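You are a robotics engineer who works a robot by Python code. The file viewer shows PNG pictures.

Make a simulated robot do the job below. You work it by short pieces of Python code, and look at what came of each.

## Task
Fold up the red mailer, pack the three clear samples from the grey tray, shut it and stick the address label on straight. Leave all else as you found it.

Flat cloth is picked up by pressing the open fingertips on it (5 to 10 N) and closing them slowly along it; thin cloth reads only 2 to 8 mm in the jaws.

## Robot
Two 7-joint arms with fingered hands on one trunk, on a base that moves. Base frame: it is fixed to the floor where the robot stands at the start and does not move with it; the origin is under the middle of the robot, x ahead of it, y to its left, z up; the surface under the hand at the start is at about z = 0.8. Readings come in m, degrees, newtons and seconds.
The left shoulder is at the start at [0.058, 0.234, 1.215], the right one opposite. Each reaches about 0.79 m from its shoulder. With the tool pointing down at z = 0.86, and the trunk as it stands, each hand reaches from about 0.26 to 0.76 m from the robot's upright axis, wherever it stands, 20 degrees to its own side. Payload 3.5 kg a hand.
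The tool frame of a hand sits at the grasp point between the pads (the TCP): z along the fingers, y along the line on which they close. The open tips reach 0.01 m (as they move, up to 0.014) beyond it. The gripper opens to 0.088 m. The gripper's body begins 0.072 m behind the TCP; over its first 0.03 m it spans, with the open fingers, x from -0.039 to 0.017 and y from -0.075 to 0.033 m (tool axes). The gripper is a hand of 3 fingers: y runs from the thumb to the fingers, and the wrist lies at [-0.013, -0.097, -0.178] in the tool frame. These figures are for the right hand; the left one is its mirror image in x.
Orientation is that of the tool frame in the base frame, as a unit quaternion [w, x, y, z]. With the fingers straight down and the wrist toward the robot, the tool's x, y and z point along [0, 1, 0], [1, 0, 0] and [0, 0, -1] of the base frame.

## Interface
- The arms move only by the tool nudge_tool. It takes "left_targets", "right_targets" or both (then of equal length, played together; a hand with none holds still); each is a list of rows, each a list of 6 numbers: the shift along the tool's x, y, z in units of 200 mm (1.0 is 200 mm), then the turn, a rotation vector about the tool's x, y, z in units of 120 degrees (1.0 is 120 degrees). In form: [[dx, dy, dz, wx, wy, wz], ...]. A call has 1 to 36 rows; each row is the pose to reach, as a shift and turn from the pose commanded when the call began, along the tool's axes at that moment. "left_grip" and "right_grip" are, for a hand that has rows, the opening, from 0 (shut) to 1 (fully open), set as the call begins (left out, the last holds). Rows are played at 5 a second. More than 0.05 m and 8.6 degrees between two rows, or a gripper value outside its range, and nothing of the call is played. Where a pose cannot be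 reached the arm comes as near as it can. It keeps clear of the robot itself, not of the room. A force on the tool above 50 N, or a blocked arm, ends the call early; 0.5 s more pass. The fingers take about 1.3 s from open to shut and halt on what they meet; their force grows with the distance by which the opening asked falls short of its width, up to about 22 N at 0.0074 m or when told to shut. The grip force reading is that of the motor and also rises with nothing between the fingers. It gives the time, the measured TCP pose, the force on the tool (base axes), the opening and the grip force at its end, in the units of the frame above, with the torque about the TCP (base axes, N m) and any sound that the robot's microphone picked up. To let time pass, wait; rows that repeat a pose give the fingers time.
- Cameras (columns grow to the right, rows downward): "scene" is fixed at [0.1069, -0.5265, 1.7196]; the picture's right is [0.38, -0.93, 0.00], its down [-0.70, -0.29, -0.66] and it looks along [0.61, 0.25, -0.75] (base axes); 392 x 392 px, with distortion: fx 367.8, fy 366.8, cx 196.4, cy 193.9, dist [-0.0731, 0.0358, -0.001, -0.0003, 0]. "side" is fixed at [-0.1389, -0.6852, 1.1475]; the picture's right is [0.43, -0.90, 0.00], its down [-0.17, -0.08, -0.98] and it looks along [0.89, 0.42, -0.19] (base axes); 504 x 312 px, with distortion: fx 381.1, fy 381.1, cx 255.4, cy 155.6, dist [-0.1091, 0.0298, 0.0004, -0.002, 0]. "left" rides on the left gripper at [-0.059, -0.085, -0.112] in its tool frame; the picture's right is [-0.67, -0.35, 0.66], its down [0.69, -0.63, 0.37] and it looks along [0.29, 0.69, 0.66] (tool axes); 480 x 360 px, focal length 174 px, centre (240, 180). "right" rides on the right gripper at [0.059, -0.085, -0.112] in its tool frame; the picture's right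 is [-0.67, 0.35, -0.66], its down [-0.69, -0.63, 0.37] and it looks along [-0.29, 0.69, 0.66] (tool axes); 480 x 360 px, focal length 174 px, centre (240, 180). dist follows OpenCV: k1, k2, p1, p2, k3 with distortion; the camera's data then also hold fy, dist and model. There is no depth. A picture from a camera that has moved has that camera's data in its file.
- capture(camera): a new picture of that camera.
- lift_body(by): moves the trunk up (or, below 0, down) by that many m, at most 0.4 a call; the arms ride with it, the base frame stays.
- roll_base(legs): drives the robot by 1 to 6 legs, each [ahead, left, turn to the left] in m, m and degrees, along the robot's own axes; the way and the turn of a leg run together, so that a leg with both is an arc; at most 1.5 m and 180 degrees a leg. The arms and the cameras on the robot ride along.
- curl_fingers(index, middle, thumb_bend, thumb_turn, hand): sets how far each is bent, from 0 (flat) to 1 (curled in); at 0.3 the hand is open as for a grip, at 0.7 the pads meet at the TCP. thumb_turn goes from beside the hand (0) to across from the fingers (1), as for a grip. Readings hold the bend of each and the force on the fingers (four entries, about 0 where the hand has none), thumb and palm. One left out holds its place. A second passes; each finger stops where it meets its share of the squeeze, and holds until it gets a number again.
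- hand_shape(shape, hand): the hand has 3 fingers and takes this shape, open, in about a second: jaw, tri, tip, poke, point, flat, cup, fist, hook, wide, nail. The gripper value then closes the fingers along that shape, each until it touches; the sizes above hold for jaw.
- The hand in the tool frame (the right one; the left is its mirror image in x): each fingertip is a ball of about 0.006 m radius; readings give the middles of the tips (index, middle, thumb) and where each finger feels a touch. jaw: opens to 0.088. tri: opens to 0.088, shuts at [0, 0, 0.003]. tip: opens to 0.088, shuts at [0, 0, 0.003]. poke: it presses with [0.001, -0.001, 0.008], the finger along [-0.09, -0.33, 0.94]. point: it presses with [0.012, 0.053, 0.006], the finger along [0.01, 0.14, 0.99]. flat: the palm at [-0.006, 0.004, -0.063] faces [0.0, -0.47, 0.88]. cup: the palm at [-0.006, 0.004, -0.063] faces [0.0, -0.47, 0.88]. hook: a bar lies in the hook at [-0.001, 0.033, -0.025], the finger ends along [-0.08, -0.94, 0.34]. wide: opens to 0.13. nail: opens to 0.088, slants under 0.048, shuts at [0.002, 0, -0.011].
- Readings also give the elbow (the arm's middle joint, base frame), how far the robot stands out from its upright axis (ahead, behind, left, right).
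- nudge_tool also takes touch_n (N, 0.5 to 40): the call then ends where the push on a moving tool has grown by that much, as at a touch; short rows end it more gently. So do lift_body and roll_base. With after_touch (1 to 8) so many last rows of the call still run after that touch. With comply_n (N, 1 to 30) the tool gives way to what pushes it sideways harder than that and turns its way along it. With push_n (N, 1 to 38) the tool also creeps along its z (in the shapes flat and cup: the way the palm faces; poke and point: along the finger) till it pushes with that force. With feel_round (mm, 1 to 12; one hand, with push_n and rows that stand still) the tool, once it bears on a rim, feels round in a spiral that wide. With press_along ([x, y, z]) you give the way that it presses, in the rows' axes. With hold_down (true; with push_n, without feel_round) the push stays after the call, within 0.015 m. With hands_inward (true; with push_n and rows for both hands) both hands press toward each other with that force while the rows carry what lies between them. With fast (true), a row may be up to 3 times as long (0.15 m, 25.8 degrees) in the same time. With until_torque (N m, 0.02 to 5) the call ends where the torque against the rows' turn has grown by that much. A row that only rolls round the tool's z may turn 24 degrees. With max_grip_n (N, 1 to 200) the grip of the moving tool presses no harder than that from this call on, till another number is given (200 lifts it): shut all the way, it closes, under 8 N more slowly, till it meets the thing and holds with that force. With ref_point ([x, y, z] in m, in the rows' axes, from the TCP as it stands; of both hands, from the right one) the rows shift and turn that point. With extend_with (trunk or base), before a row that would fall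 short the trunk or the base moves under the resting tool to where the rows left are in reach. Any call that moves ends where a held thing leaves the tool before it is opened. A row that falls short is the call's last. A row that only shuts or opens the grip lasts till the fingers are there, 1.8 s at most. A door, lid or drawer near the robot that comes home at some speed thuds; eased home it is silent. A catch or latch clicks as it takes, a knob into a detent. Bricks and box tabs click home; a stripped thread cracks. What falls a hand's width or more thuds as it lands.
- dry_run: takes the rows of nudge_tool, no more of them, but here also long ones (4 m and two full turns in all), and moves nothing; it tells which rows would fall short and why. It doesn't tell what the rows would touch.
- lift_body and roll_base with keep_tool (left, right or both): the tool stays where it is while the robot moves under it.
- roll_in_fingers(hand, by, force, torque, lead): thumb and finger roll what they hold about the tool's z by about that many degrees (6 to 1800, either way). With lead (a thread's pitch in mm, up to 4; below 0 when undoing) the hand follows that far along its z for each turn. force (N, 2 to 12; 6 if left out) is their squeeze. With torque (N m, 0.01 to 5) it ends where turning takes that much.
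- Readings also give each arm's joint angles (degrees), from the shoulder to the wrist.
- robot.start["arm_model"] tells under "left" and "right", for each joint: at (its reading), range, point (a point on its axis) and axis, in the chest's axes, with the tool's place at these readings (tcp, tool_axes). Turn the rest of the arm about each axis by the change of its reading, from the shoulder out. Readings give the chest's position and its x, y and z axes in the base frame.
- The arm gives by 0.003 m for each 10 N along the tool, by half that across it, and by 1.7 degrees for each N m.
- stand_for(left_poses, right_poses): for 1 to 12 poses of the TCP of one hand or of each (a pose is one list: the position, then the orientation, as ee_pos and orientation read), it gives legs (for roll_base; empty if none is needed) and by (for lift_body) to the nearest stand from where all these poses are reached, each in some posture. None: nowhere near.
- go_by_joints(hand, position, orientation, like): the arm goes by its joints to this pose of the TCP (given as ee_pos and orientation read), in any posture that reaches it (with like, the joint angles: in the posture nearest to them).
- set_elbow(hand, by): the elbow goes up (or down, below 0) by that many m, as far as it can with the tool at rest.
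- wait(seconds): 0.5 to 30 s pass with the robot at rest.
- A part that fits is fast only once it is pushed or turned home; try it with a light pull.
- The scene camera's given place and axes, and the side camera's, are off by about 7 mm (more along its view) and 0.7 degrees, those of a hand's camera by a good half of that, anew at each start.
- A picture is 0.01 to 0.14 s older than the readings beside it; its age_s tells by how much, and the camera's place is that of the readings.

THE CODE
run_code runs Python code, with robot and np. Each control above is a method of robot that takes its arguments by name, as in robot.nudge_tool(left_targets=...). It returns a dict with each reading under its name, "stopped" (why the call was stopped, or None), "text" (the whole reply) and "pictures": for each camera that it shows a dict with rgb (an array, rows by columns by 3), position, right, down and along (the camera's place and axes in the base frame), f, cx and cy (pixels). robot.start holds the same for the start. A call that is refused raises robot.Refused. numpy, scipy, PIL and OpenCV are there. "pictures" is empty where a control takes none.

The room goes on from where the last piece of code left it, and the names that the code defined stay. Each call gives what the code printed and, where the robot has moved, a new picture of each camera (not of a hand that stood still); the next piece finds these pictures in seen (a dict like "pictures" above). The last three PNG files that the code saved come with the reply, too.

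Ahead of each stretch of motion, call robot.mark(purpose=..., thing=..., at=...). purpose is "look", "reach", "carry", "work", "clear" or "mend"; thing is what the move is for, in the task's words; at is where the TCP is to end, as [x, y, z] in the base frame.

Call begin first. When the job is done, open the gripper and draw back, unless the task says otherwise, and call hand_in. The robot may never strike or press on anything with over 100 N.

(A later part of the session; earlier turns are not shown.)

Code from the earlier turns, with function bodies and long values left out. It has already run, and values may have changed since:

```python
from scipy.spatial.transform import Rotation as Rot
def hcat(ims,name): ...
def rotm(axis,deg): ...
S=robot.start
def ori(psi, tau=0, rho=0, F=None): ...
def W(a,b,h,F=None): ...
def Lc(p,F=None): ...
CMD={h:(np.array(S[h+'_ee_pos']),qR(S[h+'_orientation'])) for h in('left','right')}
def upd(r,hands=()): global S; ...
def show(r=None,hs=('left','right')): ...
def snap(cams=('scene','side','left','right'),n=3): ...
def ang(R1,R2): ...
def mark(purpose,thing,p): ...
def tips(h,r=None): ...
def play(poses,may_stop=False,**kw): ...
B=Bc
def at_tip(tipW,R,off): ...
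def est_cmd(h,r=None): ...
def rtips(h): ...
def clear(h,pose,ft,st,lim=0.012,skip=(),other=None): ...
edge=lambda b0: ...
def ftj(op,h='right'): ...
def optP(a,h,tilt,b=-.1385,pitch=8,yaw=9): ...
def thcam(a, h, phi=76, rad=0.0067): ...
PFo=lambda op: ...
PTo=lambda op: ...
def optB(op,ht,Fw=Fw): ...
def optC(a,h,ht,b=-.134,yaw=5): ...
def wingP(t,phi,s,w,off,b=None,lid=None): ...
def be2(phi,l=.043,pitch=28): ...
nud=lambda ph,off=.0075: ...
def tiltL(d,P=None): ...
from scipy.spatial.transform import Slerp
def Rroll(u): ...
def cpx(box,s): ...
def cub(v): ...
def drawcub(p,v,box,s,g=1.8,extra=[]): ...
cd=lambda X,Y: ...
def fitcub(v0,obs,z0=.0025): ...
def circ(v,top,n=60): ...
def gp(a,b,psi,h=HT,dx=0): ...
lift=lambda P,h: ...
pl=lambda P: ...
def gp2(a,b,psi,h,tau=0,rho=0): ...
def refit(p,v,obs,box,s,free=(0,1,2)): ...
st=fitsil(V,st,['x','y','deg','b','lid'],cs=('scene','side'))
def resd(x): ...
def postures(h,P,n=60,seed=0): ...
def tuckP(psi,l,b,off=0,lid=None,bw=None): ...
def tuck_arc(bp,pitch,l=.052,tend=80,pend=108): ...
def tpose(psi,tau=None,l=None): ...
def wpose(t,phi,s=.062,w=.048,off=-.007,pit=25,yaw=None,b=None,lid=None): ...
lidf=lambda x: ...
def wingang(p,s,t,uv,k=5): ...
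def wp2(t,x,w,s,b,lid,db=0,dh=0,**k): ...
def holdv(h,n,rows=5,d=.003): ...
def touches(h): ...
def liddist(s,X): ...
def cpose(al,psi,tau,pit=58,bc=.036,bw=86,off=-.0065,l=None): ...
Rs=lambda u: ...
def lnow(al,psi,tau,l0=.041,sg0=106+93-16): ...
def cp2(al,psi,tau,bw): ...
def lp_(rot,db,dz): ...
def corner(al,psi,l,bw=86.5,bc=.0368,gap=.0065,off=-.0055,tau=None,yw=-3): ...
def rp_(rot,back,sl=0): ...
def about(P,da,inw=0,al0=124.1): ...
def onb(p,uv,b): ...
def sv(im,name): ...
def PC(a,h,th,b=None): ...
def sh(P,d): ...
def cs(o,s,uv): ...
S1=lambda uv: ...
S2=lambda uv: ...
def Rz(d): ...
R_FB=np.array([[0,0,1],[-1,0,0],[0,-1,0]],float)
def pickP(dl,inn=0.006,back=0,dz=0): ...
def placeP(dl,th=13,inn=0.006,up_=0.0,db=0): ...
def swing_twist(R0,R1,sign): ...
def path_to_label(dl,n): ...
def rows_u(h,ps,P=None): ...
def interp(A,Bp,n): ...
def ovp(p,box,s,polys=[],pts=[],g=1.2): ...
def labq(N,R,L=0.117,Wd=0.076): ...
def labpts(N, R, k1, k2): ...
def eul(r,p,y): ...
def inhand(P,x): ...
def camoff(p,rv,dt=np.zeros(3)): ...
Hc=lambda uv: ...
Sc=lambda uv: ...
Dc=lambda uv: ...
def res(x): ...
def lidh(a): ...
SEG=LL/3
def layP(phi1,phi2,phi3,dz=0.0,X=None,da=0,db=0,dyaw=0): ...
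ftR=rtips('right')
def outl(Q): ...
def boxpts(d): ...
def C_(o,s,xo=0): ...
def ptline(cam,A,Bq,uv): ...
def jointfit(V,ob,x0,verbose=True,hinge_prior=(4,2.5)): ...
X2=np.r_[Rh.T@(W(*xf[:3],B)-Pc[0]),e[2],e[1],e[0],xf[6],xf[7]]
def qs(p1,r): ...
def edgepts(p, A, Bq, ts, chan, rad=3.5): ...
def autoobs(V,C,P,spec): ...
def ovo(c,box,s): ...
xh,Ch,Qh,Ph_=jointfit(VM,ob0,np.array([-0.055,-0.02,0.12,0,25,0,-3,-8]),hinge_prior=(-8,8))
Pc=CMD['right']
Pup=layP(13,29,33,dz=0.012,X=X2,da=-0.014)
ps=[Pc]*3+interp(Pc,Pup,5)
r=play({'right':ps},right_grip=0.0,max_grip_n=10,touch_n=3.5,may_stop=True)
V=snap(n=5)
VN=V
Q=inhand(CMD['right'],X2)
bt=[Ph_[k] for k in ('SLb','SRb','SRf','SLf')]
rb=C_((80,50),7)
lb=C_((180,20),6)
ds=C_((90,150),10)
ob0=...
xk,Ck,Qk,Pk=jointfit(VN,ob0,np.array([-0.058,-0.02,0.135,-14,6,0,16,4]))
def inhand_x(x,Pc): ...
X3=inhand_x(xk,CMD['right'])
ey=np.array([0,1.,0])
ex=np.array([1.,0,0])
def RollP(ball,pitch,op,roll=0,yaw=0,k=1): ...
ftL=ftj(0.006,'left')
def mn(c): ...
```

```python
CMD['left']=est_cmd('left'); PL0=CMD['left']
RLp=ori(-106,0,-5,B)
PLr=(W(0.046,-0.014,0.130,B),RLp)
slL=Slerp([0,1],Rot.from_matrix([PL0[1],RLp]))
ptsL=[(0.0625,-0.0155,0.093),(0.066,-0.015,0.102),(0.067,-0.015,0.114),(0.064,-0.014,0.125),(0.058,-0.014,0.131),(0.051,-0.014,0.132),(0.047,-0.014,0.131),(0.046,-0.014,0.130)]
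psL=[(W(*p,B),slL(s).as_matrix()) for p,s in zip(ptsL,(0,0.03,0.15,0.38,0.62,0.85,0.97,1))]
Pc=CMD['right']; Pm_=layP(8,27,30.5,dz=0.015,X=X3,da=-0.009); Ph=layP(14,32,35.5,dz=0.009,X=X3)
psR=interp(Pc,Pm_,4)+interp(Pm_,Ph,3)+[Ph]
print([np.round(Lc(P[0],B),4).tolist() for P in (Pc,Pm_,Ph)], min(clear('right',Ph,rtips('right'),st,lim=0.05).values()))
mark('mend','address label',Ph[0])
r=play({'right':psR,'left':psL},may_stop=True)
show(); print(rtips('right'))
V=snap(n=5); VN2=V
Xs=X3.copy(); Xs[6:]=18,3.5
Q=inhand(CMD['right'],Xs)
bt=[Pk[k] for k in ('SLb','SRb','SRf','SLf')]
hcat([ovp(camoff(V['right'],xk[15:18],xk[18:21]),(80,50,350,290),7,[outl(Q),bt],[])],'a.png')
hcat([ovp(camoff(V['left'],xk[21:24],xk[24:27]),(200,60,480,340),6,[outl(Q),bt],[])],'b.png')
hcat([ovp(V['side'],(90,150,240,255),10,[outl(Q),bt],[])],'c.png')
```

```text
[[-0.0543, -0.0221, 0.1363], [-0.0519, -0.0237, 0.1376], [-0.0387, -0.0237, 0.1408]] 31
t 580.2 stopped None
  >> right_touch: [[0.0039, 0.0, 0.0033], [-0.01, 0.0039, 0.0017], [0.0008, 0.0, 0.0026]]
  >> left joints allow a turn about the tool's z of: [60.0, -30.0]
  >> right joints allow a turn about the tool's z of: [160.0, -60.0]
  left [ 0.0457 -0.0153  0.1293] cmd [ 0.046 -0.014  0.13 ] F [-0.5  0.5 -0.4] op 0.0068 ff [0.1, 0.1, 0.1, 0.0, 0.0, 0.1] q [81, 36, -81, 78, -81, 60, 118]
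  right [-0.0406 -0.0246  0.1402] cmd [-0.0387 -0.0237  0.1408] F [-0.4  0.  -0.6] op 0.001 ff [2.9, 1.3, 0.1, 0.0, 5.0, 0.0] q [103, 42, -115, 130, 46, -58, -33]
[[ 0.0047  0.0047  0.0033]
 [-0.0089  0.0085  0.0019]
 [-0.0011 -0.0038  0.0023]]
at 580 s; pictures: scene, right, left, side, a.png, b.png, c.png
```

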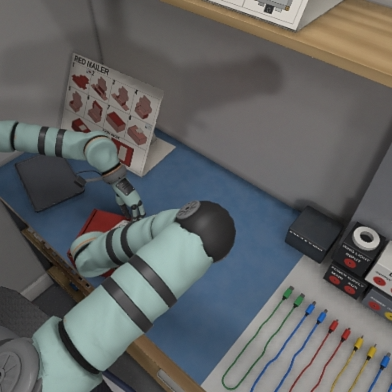

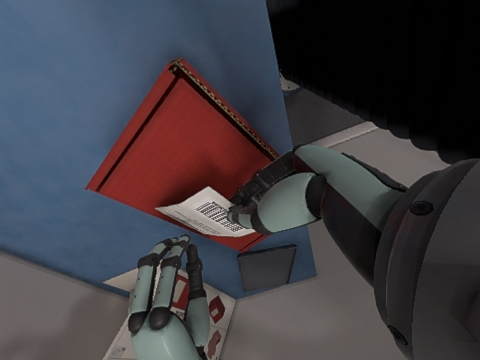

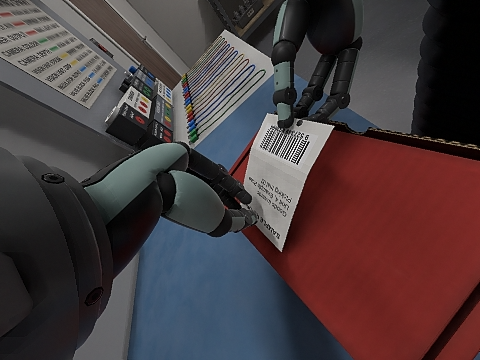

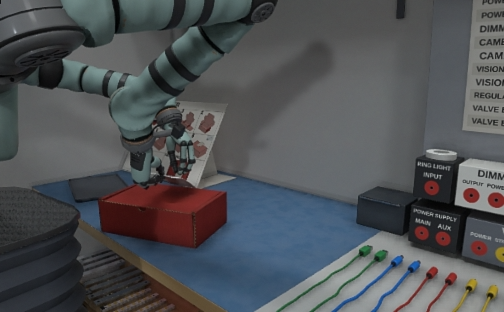

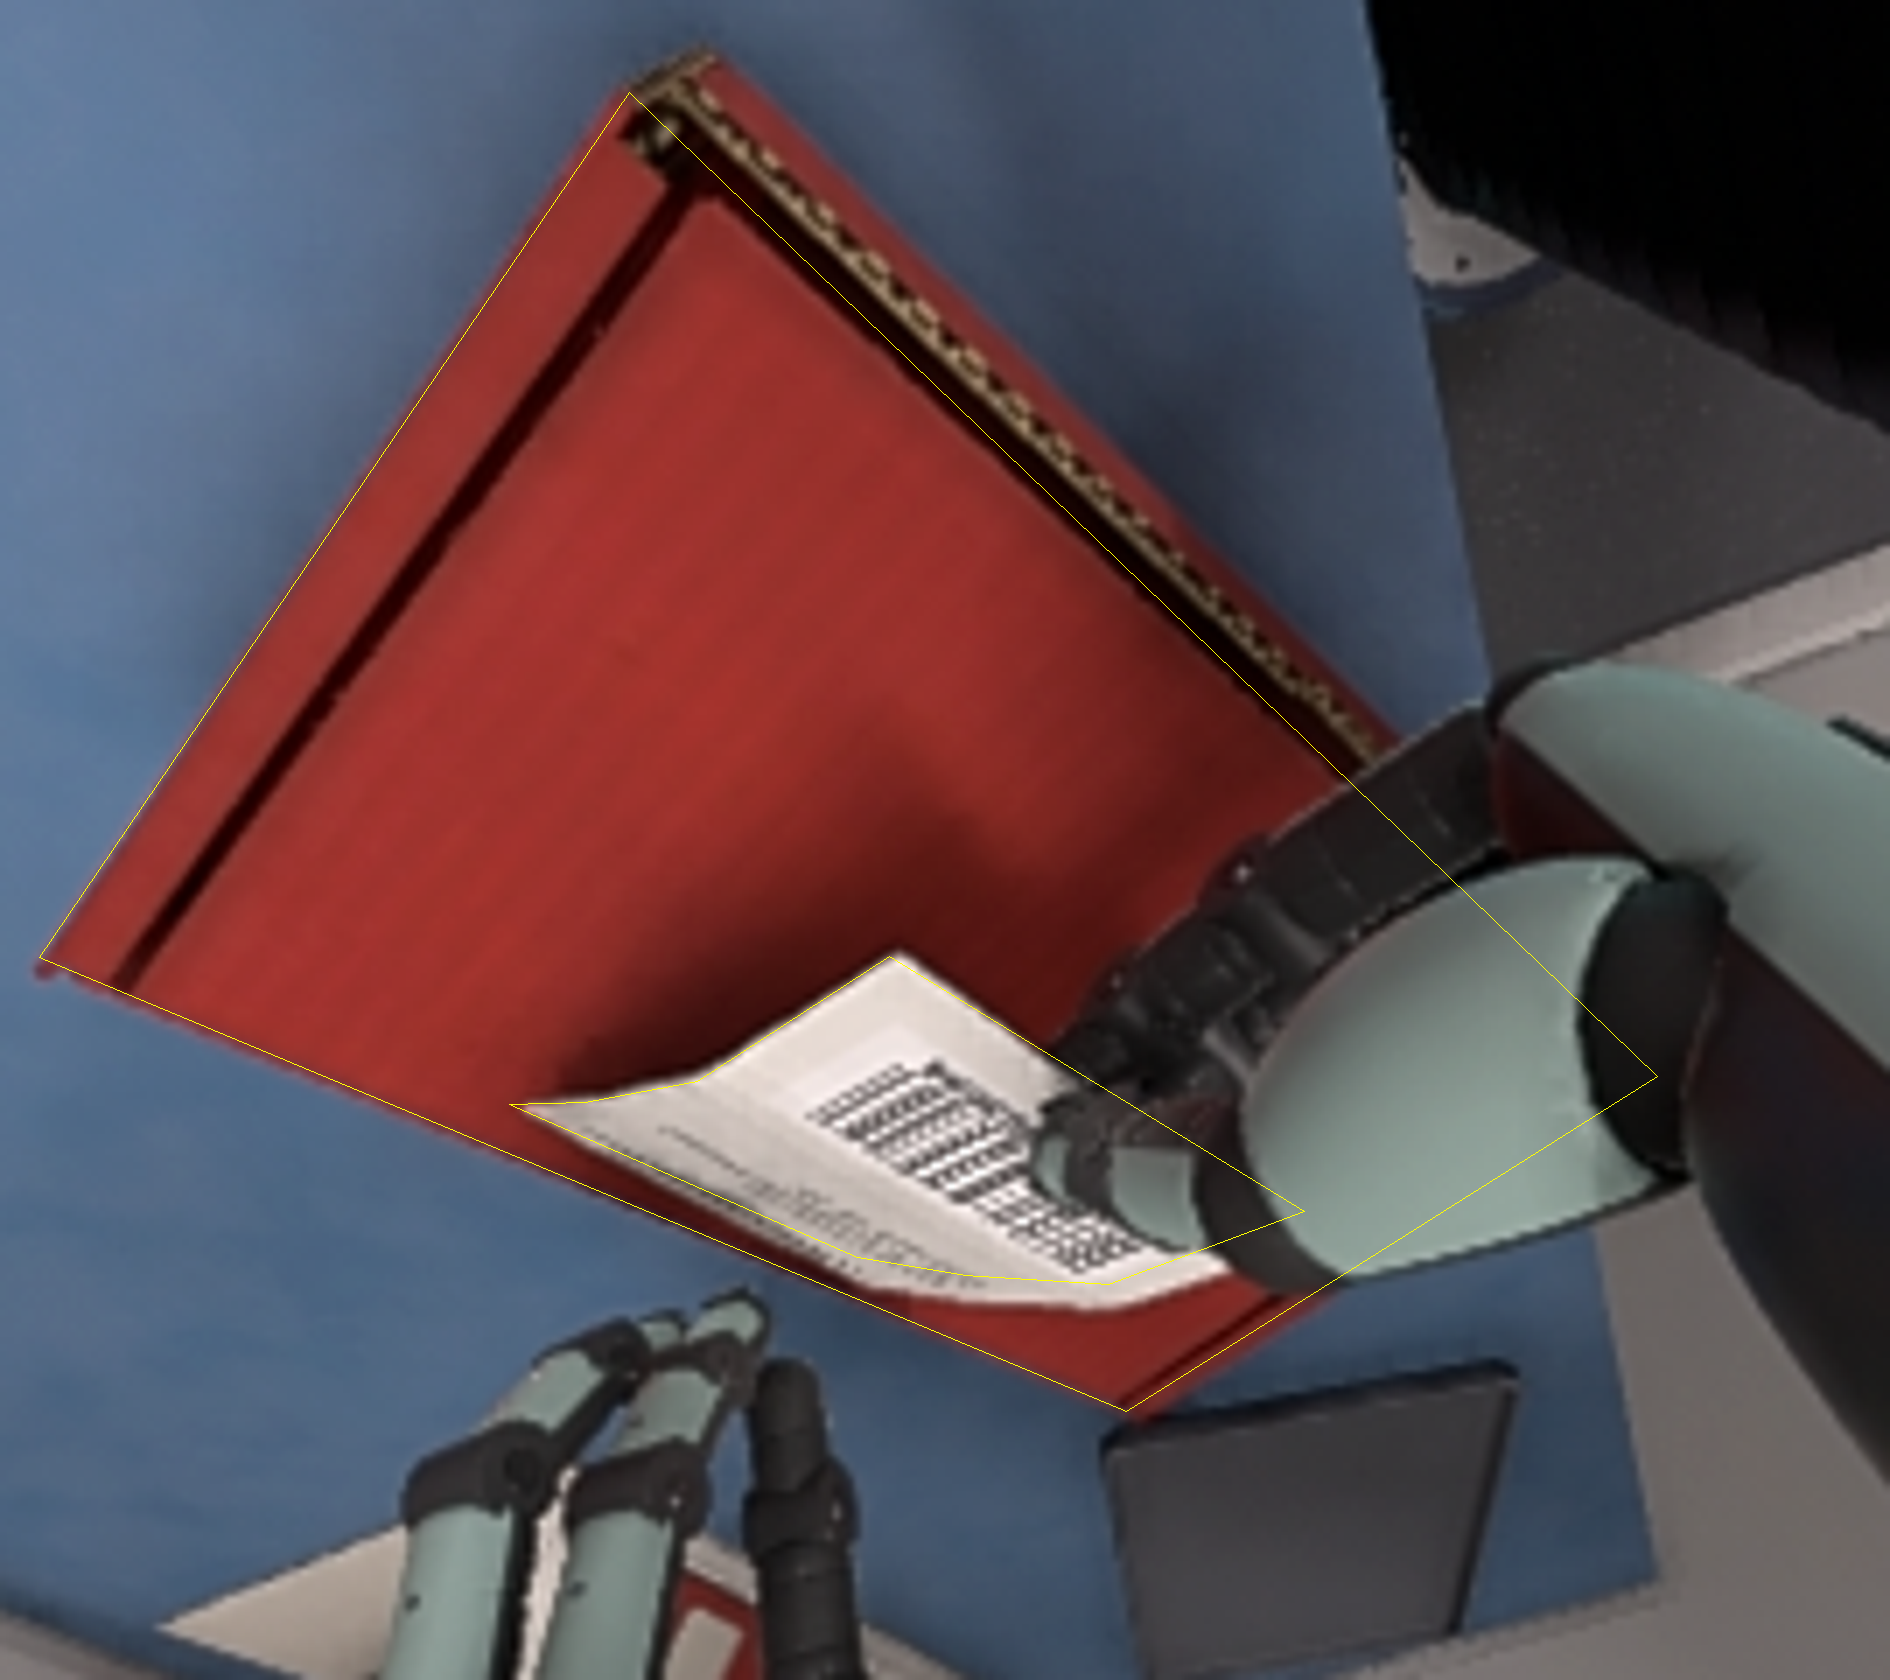

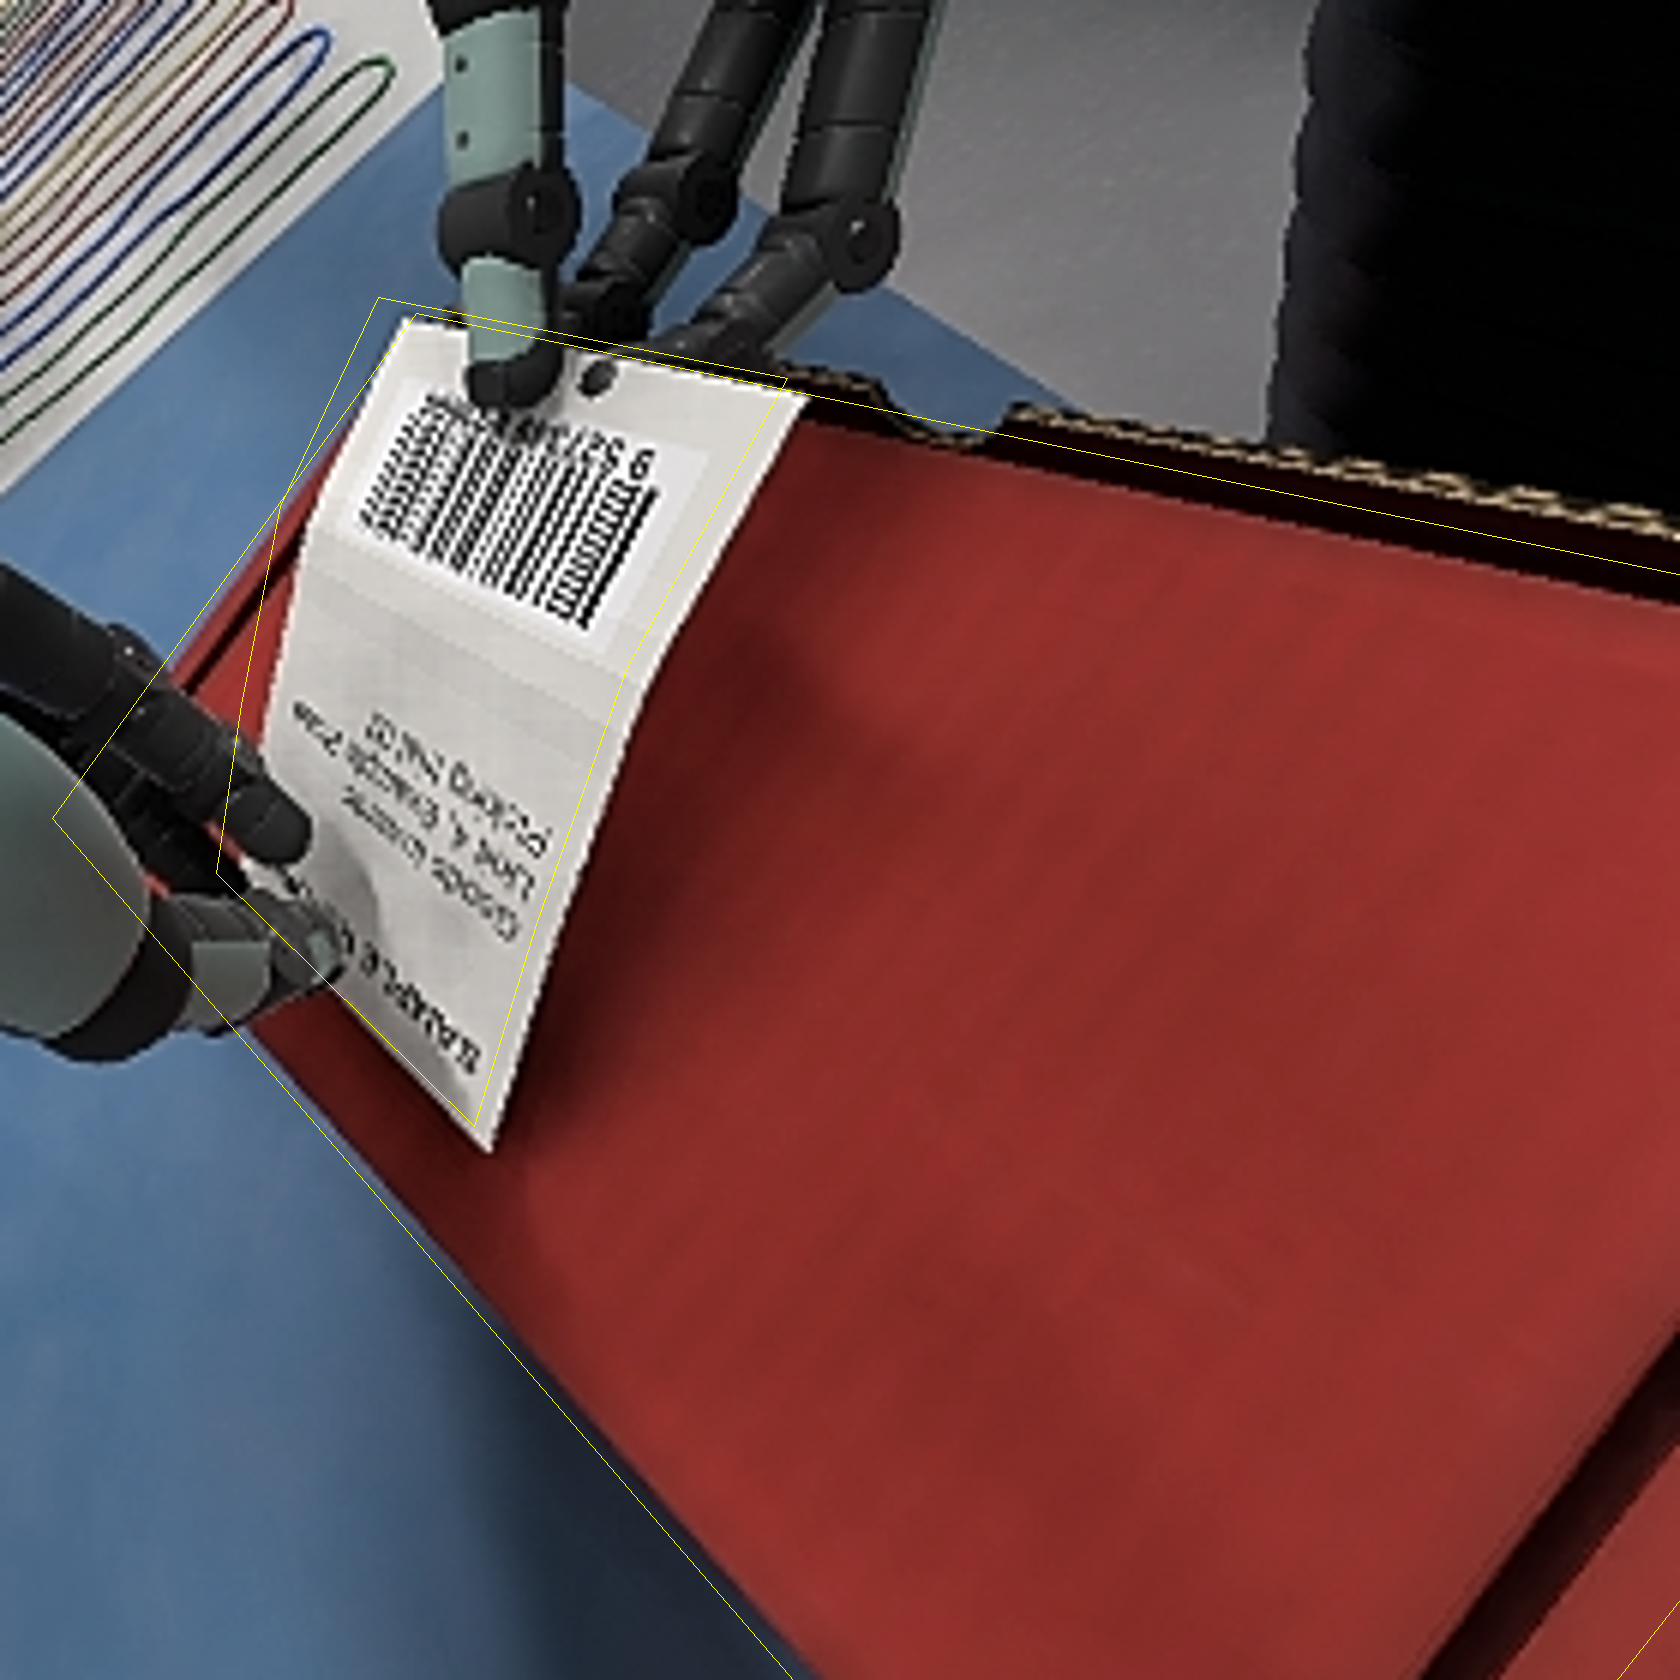

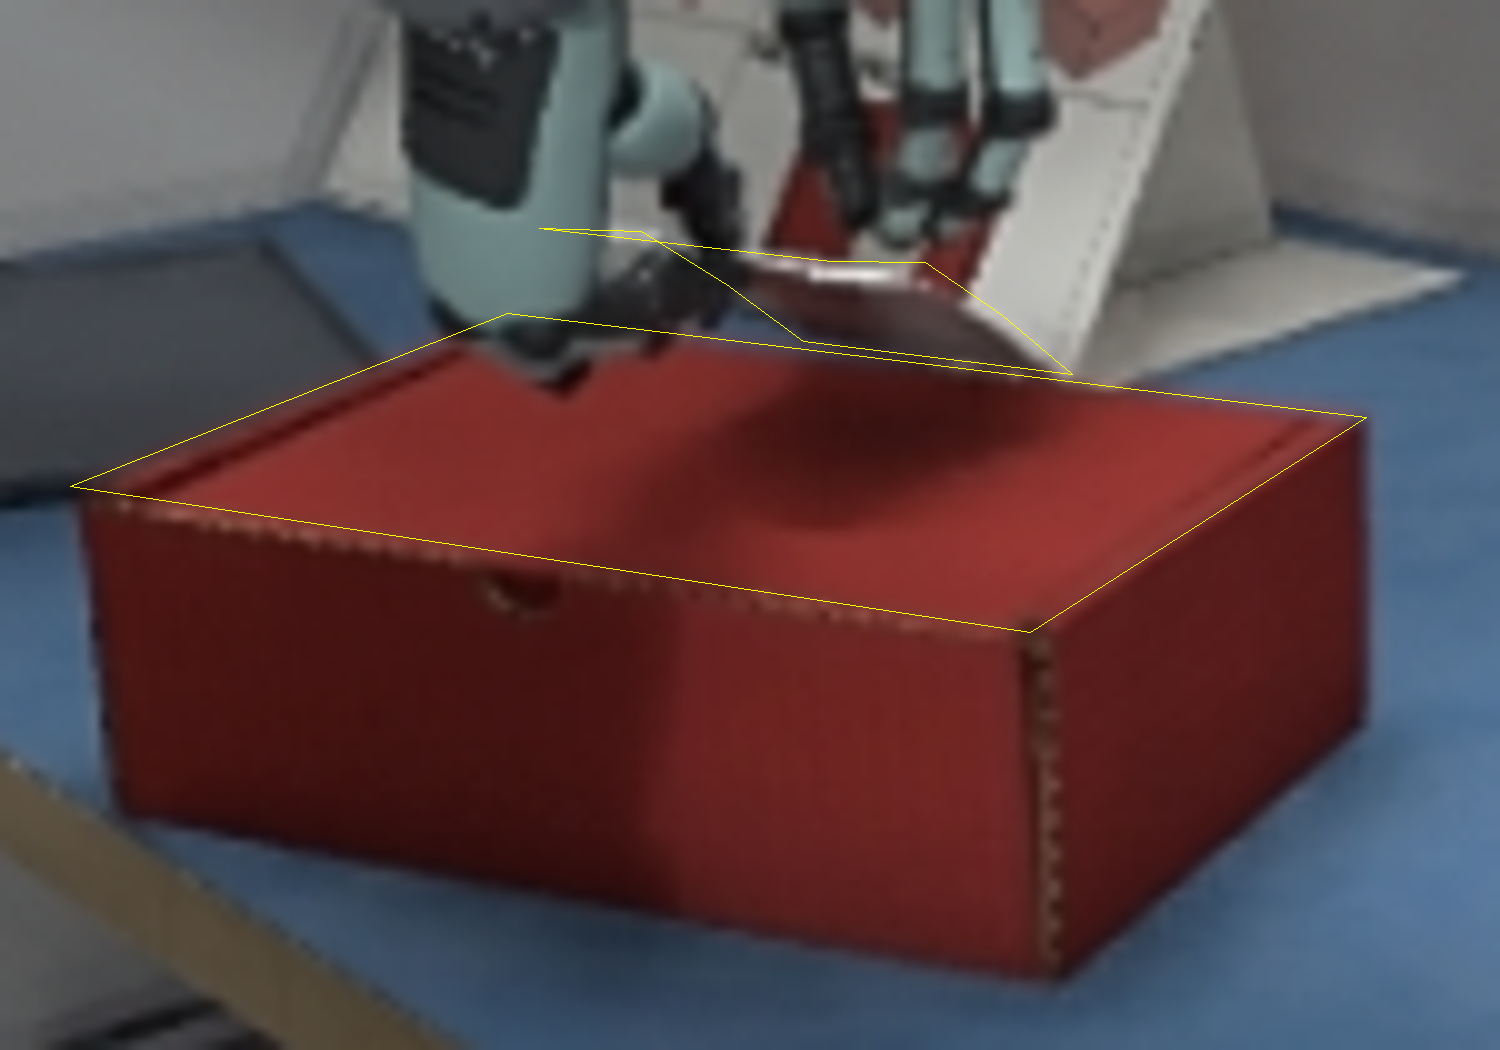

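```python
rb=C_((80,50),7); lb=C_((200,60),6); ds=C_((90,150),10)
ob0=[('right','SRb',rb(32,975),1),('right','SRf',rb(628,92),.7),('right','LRf',rb(708,198),1),('right','LRb',rb(128,995),1),('right','SLb',rb(1140,1422),.7),('right','FR0',rb(722,55),.7),('right',('SLb','SLf'),rb(1335,1303),1),('right',('LRf','LLf'),rb(1330,790),1),('right',('LRb','LLb'),rb(700,1243),1),
('right','3R',rb(512,1103),1),('right','0R',rb(895,953),1),('right','1R',rb(705,1075),.6),('right','3L',rb(868,1288),.5),('right','1L',rb(1105,1310),.4),('right',('0R','0L'),rb(1065,1082),1),('right',('1L','0L'),rb(1225,1272),1),('right',('3R','3L'),rb(700,1205),1),('right',('2L','1L'),rb(1000,1305),1),
('left','3L',lb(492,1155),1),('left','0L',lb(809,397),1),('left','0R',lb(402,318),1),('left','1R',lb(312,520),.5),('left','1L',lb(645,688),.5),('left',('2L','3L'),lb(535,1010),1),('left',('1L','2L'),lb(598,820),1),('left',('1R','2R'),lb(272,700),1),('left',('3R','3L'),lb(340,995),1),
('left',('SRb','SRf'),lb(172,668),1),('left',('SRb','SRf'),lb(340,432),1),('left',('LRb','LLb'),lb(250,1025),1),('left',('LRb','LLb'),lb(820,1675),1),('left',('LRf','LLf'),lb(830,425),1),('left',('LRf','LLf'),lb(1675,608),1),('left',('LLf','LLb'),lb(1415,1675),1),('left',('LLf','LLb'),lb(1678,1320),1),
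('side','SRb',ds(1370,415),1.5),('side','SRf',ds(1045,630),1),('side','3R',ds(1065,378),1.0)]
xk2,Ck,Qk,Pk=jointfit(VN2,ob0,np.array([-0.045,-0.02,0.14,0,14,0,16,4]))
Cg,Qg,Pg_,ob=Ck,Qk,Pk,ob0
hcat([ovo('right',(80,50,350,290),3),ovo('left',(200,60,480,340),3)],'a.png')
X4=inhand_x(xk2,CMD['right']); print('X4',np.round(X4,4),'X3',np.round(X3,4))
print([np.round(Lc(t,B),4) for t in tips('right')])
```

```text
label [-0.0436 -0.0195  0.1408  3.1821 14.7997 -0.549  16.5142  3.9873] 
  sd [0.0008 0.0006 0.0009 0.4509 1.1191 0.3191 1.9681 1.7641]
box [ 0.081   0.1254  0.0803  0.0782 -0.0781  0.0774  0.1134]
cams [[-0.0418 -1.0067 -0.0214  0.0025  0.0014  0.0025]
 [ 0.0605  0.5212  0.9973 -0.0031  0.0001 -0.0021]
 [ 0.      0.     -0.      0.     -0.     -0.    ]
 [-0.0191 -0.02    0.0009 -0.0005  0.0003 -0.0001]]
ri:SRb=[-0.3 -0.4] ri:SRf=[-0.6  0. ] ri:LRf=[-0.   0.4] ri:LRb=[-0.6  0.4] ri:SLb=[-1.   0.9] ri:FR0=[1.8 0.6] ri:('SLb', 'SLf')=[-0.] ri:('LRf', 'LLf')=[0.6] ri:('LRb', 'LLb')=[0.5] ri:3R=[0.7 0.5] ri:0R=[-0.1  0.5] ri:1R=[-0.6  0.3] ri:3L=[-1.4 -0.9] ri:1L=[0.4 0. ] ri:('0R', '0L')=[0.8] ri:('1L', '0L')=[0.] ri:('3R', '3L')=[0.6] ri:('2L', '1L')=[0.2] le:3L=[-0.4  0.3] le:0L=[-0.  -0.5] le:0R=[ 0.4 -0.2] le:1R=[-0.7  1.1] le:1L=[-0.2  0.6] le:('2L', '3L')=[-0.1] le:('1L', '2L')=[0.] le:('1R', '2R')=[-0.1] le:('3R', '3L')=[-0.2] le:('SRb', 'SRf')=[-0.4] le:('SRb', 'SRf')=[-0.4] le:('LRb', 'LLb')=[-0.3] le:('LRb', 'LLb')=[0.4] le:('LRf', 'LLf')=[0.2] le:('LRf', 'LLf')=[-0.1] le:('LLf', 'LLb')=[-0.6] le:('LLf', 'LLb')=[0.5] si:SRb=[-0.1 -0.1] si:SRf=[-1.1 -0.1] si:3R=[0.8 0.8] 
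[[[-0.0427, 0.0185, 0.1429], [-0.0445, -0.0574, 0.1388]], [[-0.005, 0.0181, 0.1329], [-0.0068, -0.0578, 0.1288]], [[0.0283, 0.0184, 0.1127], [0.0265, -0.0575, 0.1086]], [[0.0602, 0.0189, 0.0902], [0.0584, -0.057, 0.0861]]]
X4 [ -0.0041   0.004   -0.0031 -13.5668  -8.4257  -3.5251  16.5142   3.9873] X3 [ -0.0053   0.0039  -0.0017 -16.9992  -9.0366  -2.7754  20.5809   3.5613]
[array([-0.0395, -0.0274,  0.1334]), array([-0.042 , -0.0134,  0.1348]), array([-0.037 , -0.0244,  0.143 ])]
at 580 s; pictures: a.png
```

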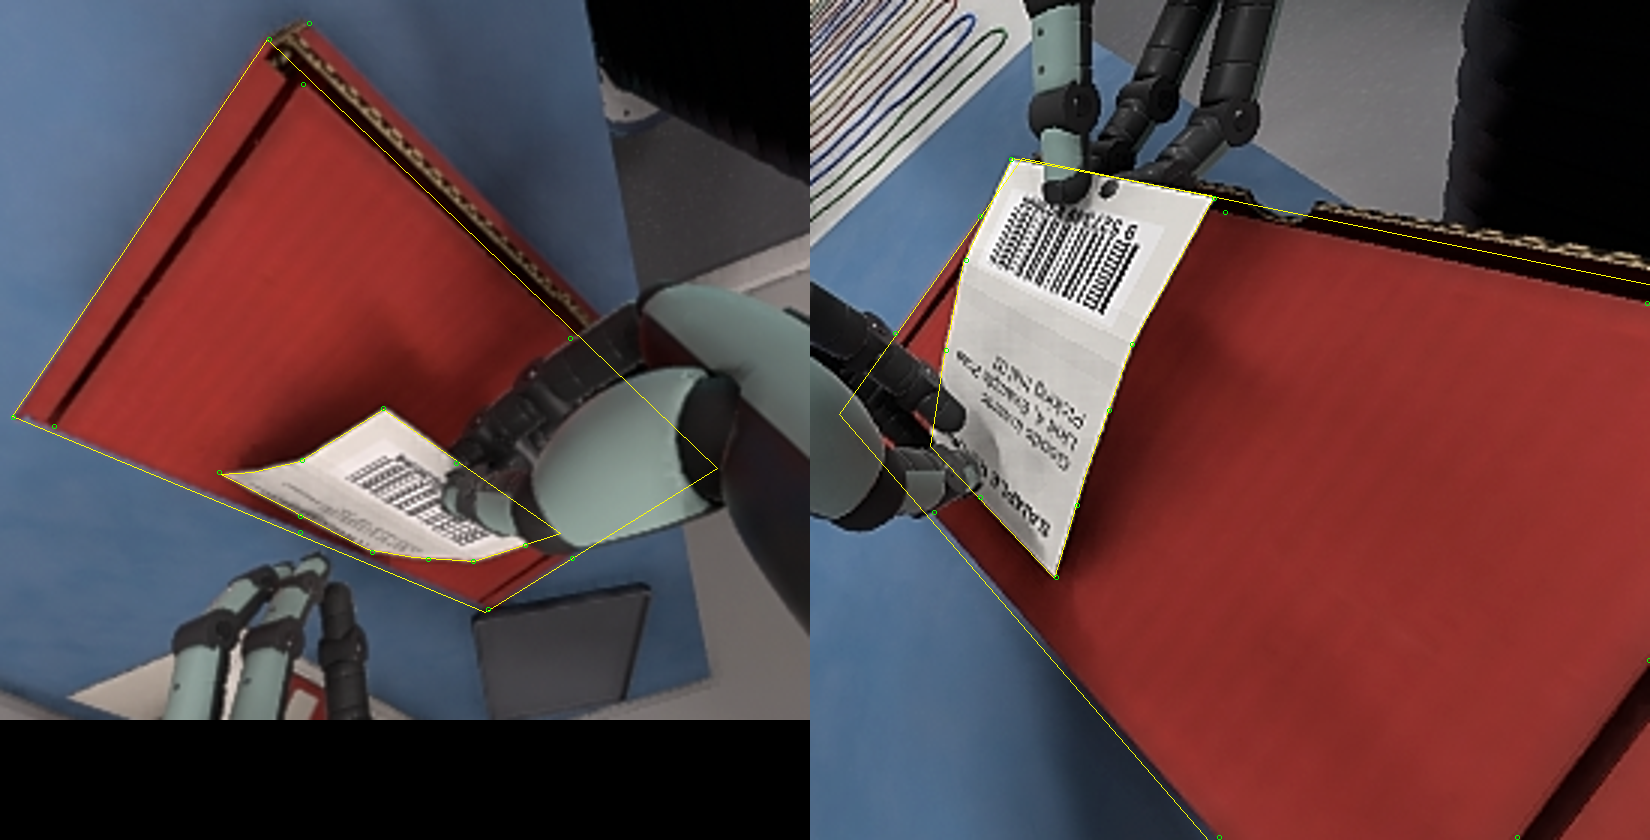

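```python
X5=X4.copy(); X5[3]+=1.2
def qs(p1,r): 
    p2=p1+16.5*(1-r); return (p1,p2,p2+4.1*(1-2*r))
steps=[(14.8,0,0.0062),(15,0,0.0025),(16,0.15,0),(18.3,0.45,0),(21.5,0.85,0),(25,1.27,0),(28.3,1.66,0),(31,1.95,0),(32.7,2.1,0),(33.3,2.17,0)]
psR=[layP(*qs(p1,r_),dz=dz-0.0005,X=X5,da=0.0012,dyaw=0.4) for p1,r_,dz in steps]
ftR=rtips('right')
for P,s_ in zip(psR[-3:],steps[-3:]):
    c=clear('right',P,ftR,st,lim=0.03); print(np.round(qs(*s_[:2]),1),np.round(Lc(P[0],B),4),min(c.values()))
n=len(psR); tt=np.linspace(0,1,n+1)[1:]; ss=tt**2*(2-tt)
PLh=(W(0.0365,-0.020,0.099,B),RLp)
psL=[(CMD['left'][0]+(PLh[0]-CMD['left'][0])*s,RLp) for s in ss]
print([round(float(Lc(P[0],B)[2]),3) for P in psL])
assert min(clear('right',psR[-1],ftR,st,lim=0.03).values())>=4
mark('carry','address label',psR[-1][0])
r=play({'right':psR,'left':psL},may_stop=True)
show(); print(rtips('right'))
V=snap(n=5); VP2=V
ph=qs(*steps[-1][:2])
Q=labpts(W(*(np.array([0.0585,-0.02,0.0802])-SEG*sum(rotm(ey,p)[:,0] for p in ph)),B),B.R@eul(0,ph[0],0),ph[1]-ph[0],ph[2]-ph[1])
bt=[Pk[k] for k in ('SLb','SRb','SRf','SLf')]
hcat([ovp(camoff(V['right'],xk2[15:18],xk2[18:21]),(30,60,350,340),6,[outl(Q),bt],[])],'a.png')
hcat([ovp(camoff(V['left'],xk2[21:24],xk2[24:27]),(200,60,480,340),6,[outl(Q),bt],[])],'b.png')
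```

```text
[31.  15.3  3.4] [-0.0454 -0.0249  0.1118] 13
[32.7 14.6  1.4] [-0.045  -0.0249  0.1108] 13
[33.3 14.   0.3] [-0.0449 -0.0249  0.1099] 13
[0.129, 0.128, 0.125, 0.122, 0.118, 0.114, 0.11, 0.106, 0.102, 0.099]
t 582.7 stopped None
  >> right_touch: [[0.004, 0.0008, 0.003], [-0.01, 0.0043, 0.0022], [0.0002, 0.0, 0.0025]]
  >> left joints allow a turn about the tool's z of: [60.0, -20.0]
  >> right joints allow a turn about the tool's z of: [170.0, -40.0]
  left [ 0.0351 -0.0181  0.0996] cmd [ 0.0365 -0.02    0.099 ] F [ 0.3 -0.1  0.7] op 0.0068 ff [0.0, 0.0, 0.0, 0.0, 0.0, 0.0] q [79, 34, -82, 78, -82, 57, 120]
  right [-0.0475 -0.0252  0.1094] cmd [-0.0449 -0.0249  0.1099] F [-0.9  0.4  0.8] op 0.001 ff [2.8, 1.3, 0.1, 0.0, 4.8, 0.0] q [115, 34, -125, 120, 75, -33, -61]
[[ 0.0047  0.0047  0.0033]
 [-0.0089  0.0085  0.0019]
 [-0.0011 -0.0038  0.0023]]
at 583 s; pictures: scene, right, left, side, a.png, b.png
```

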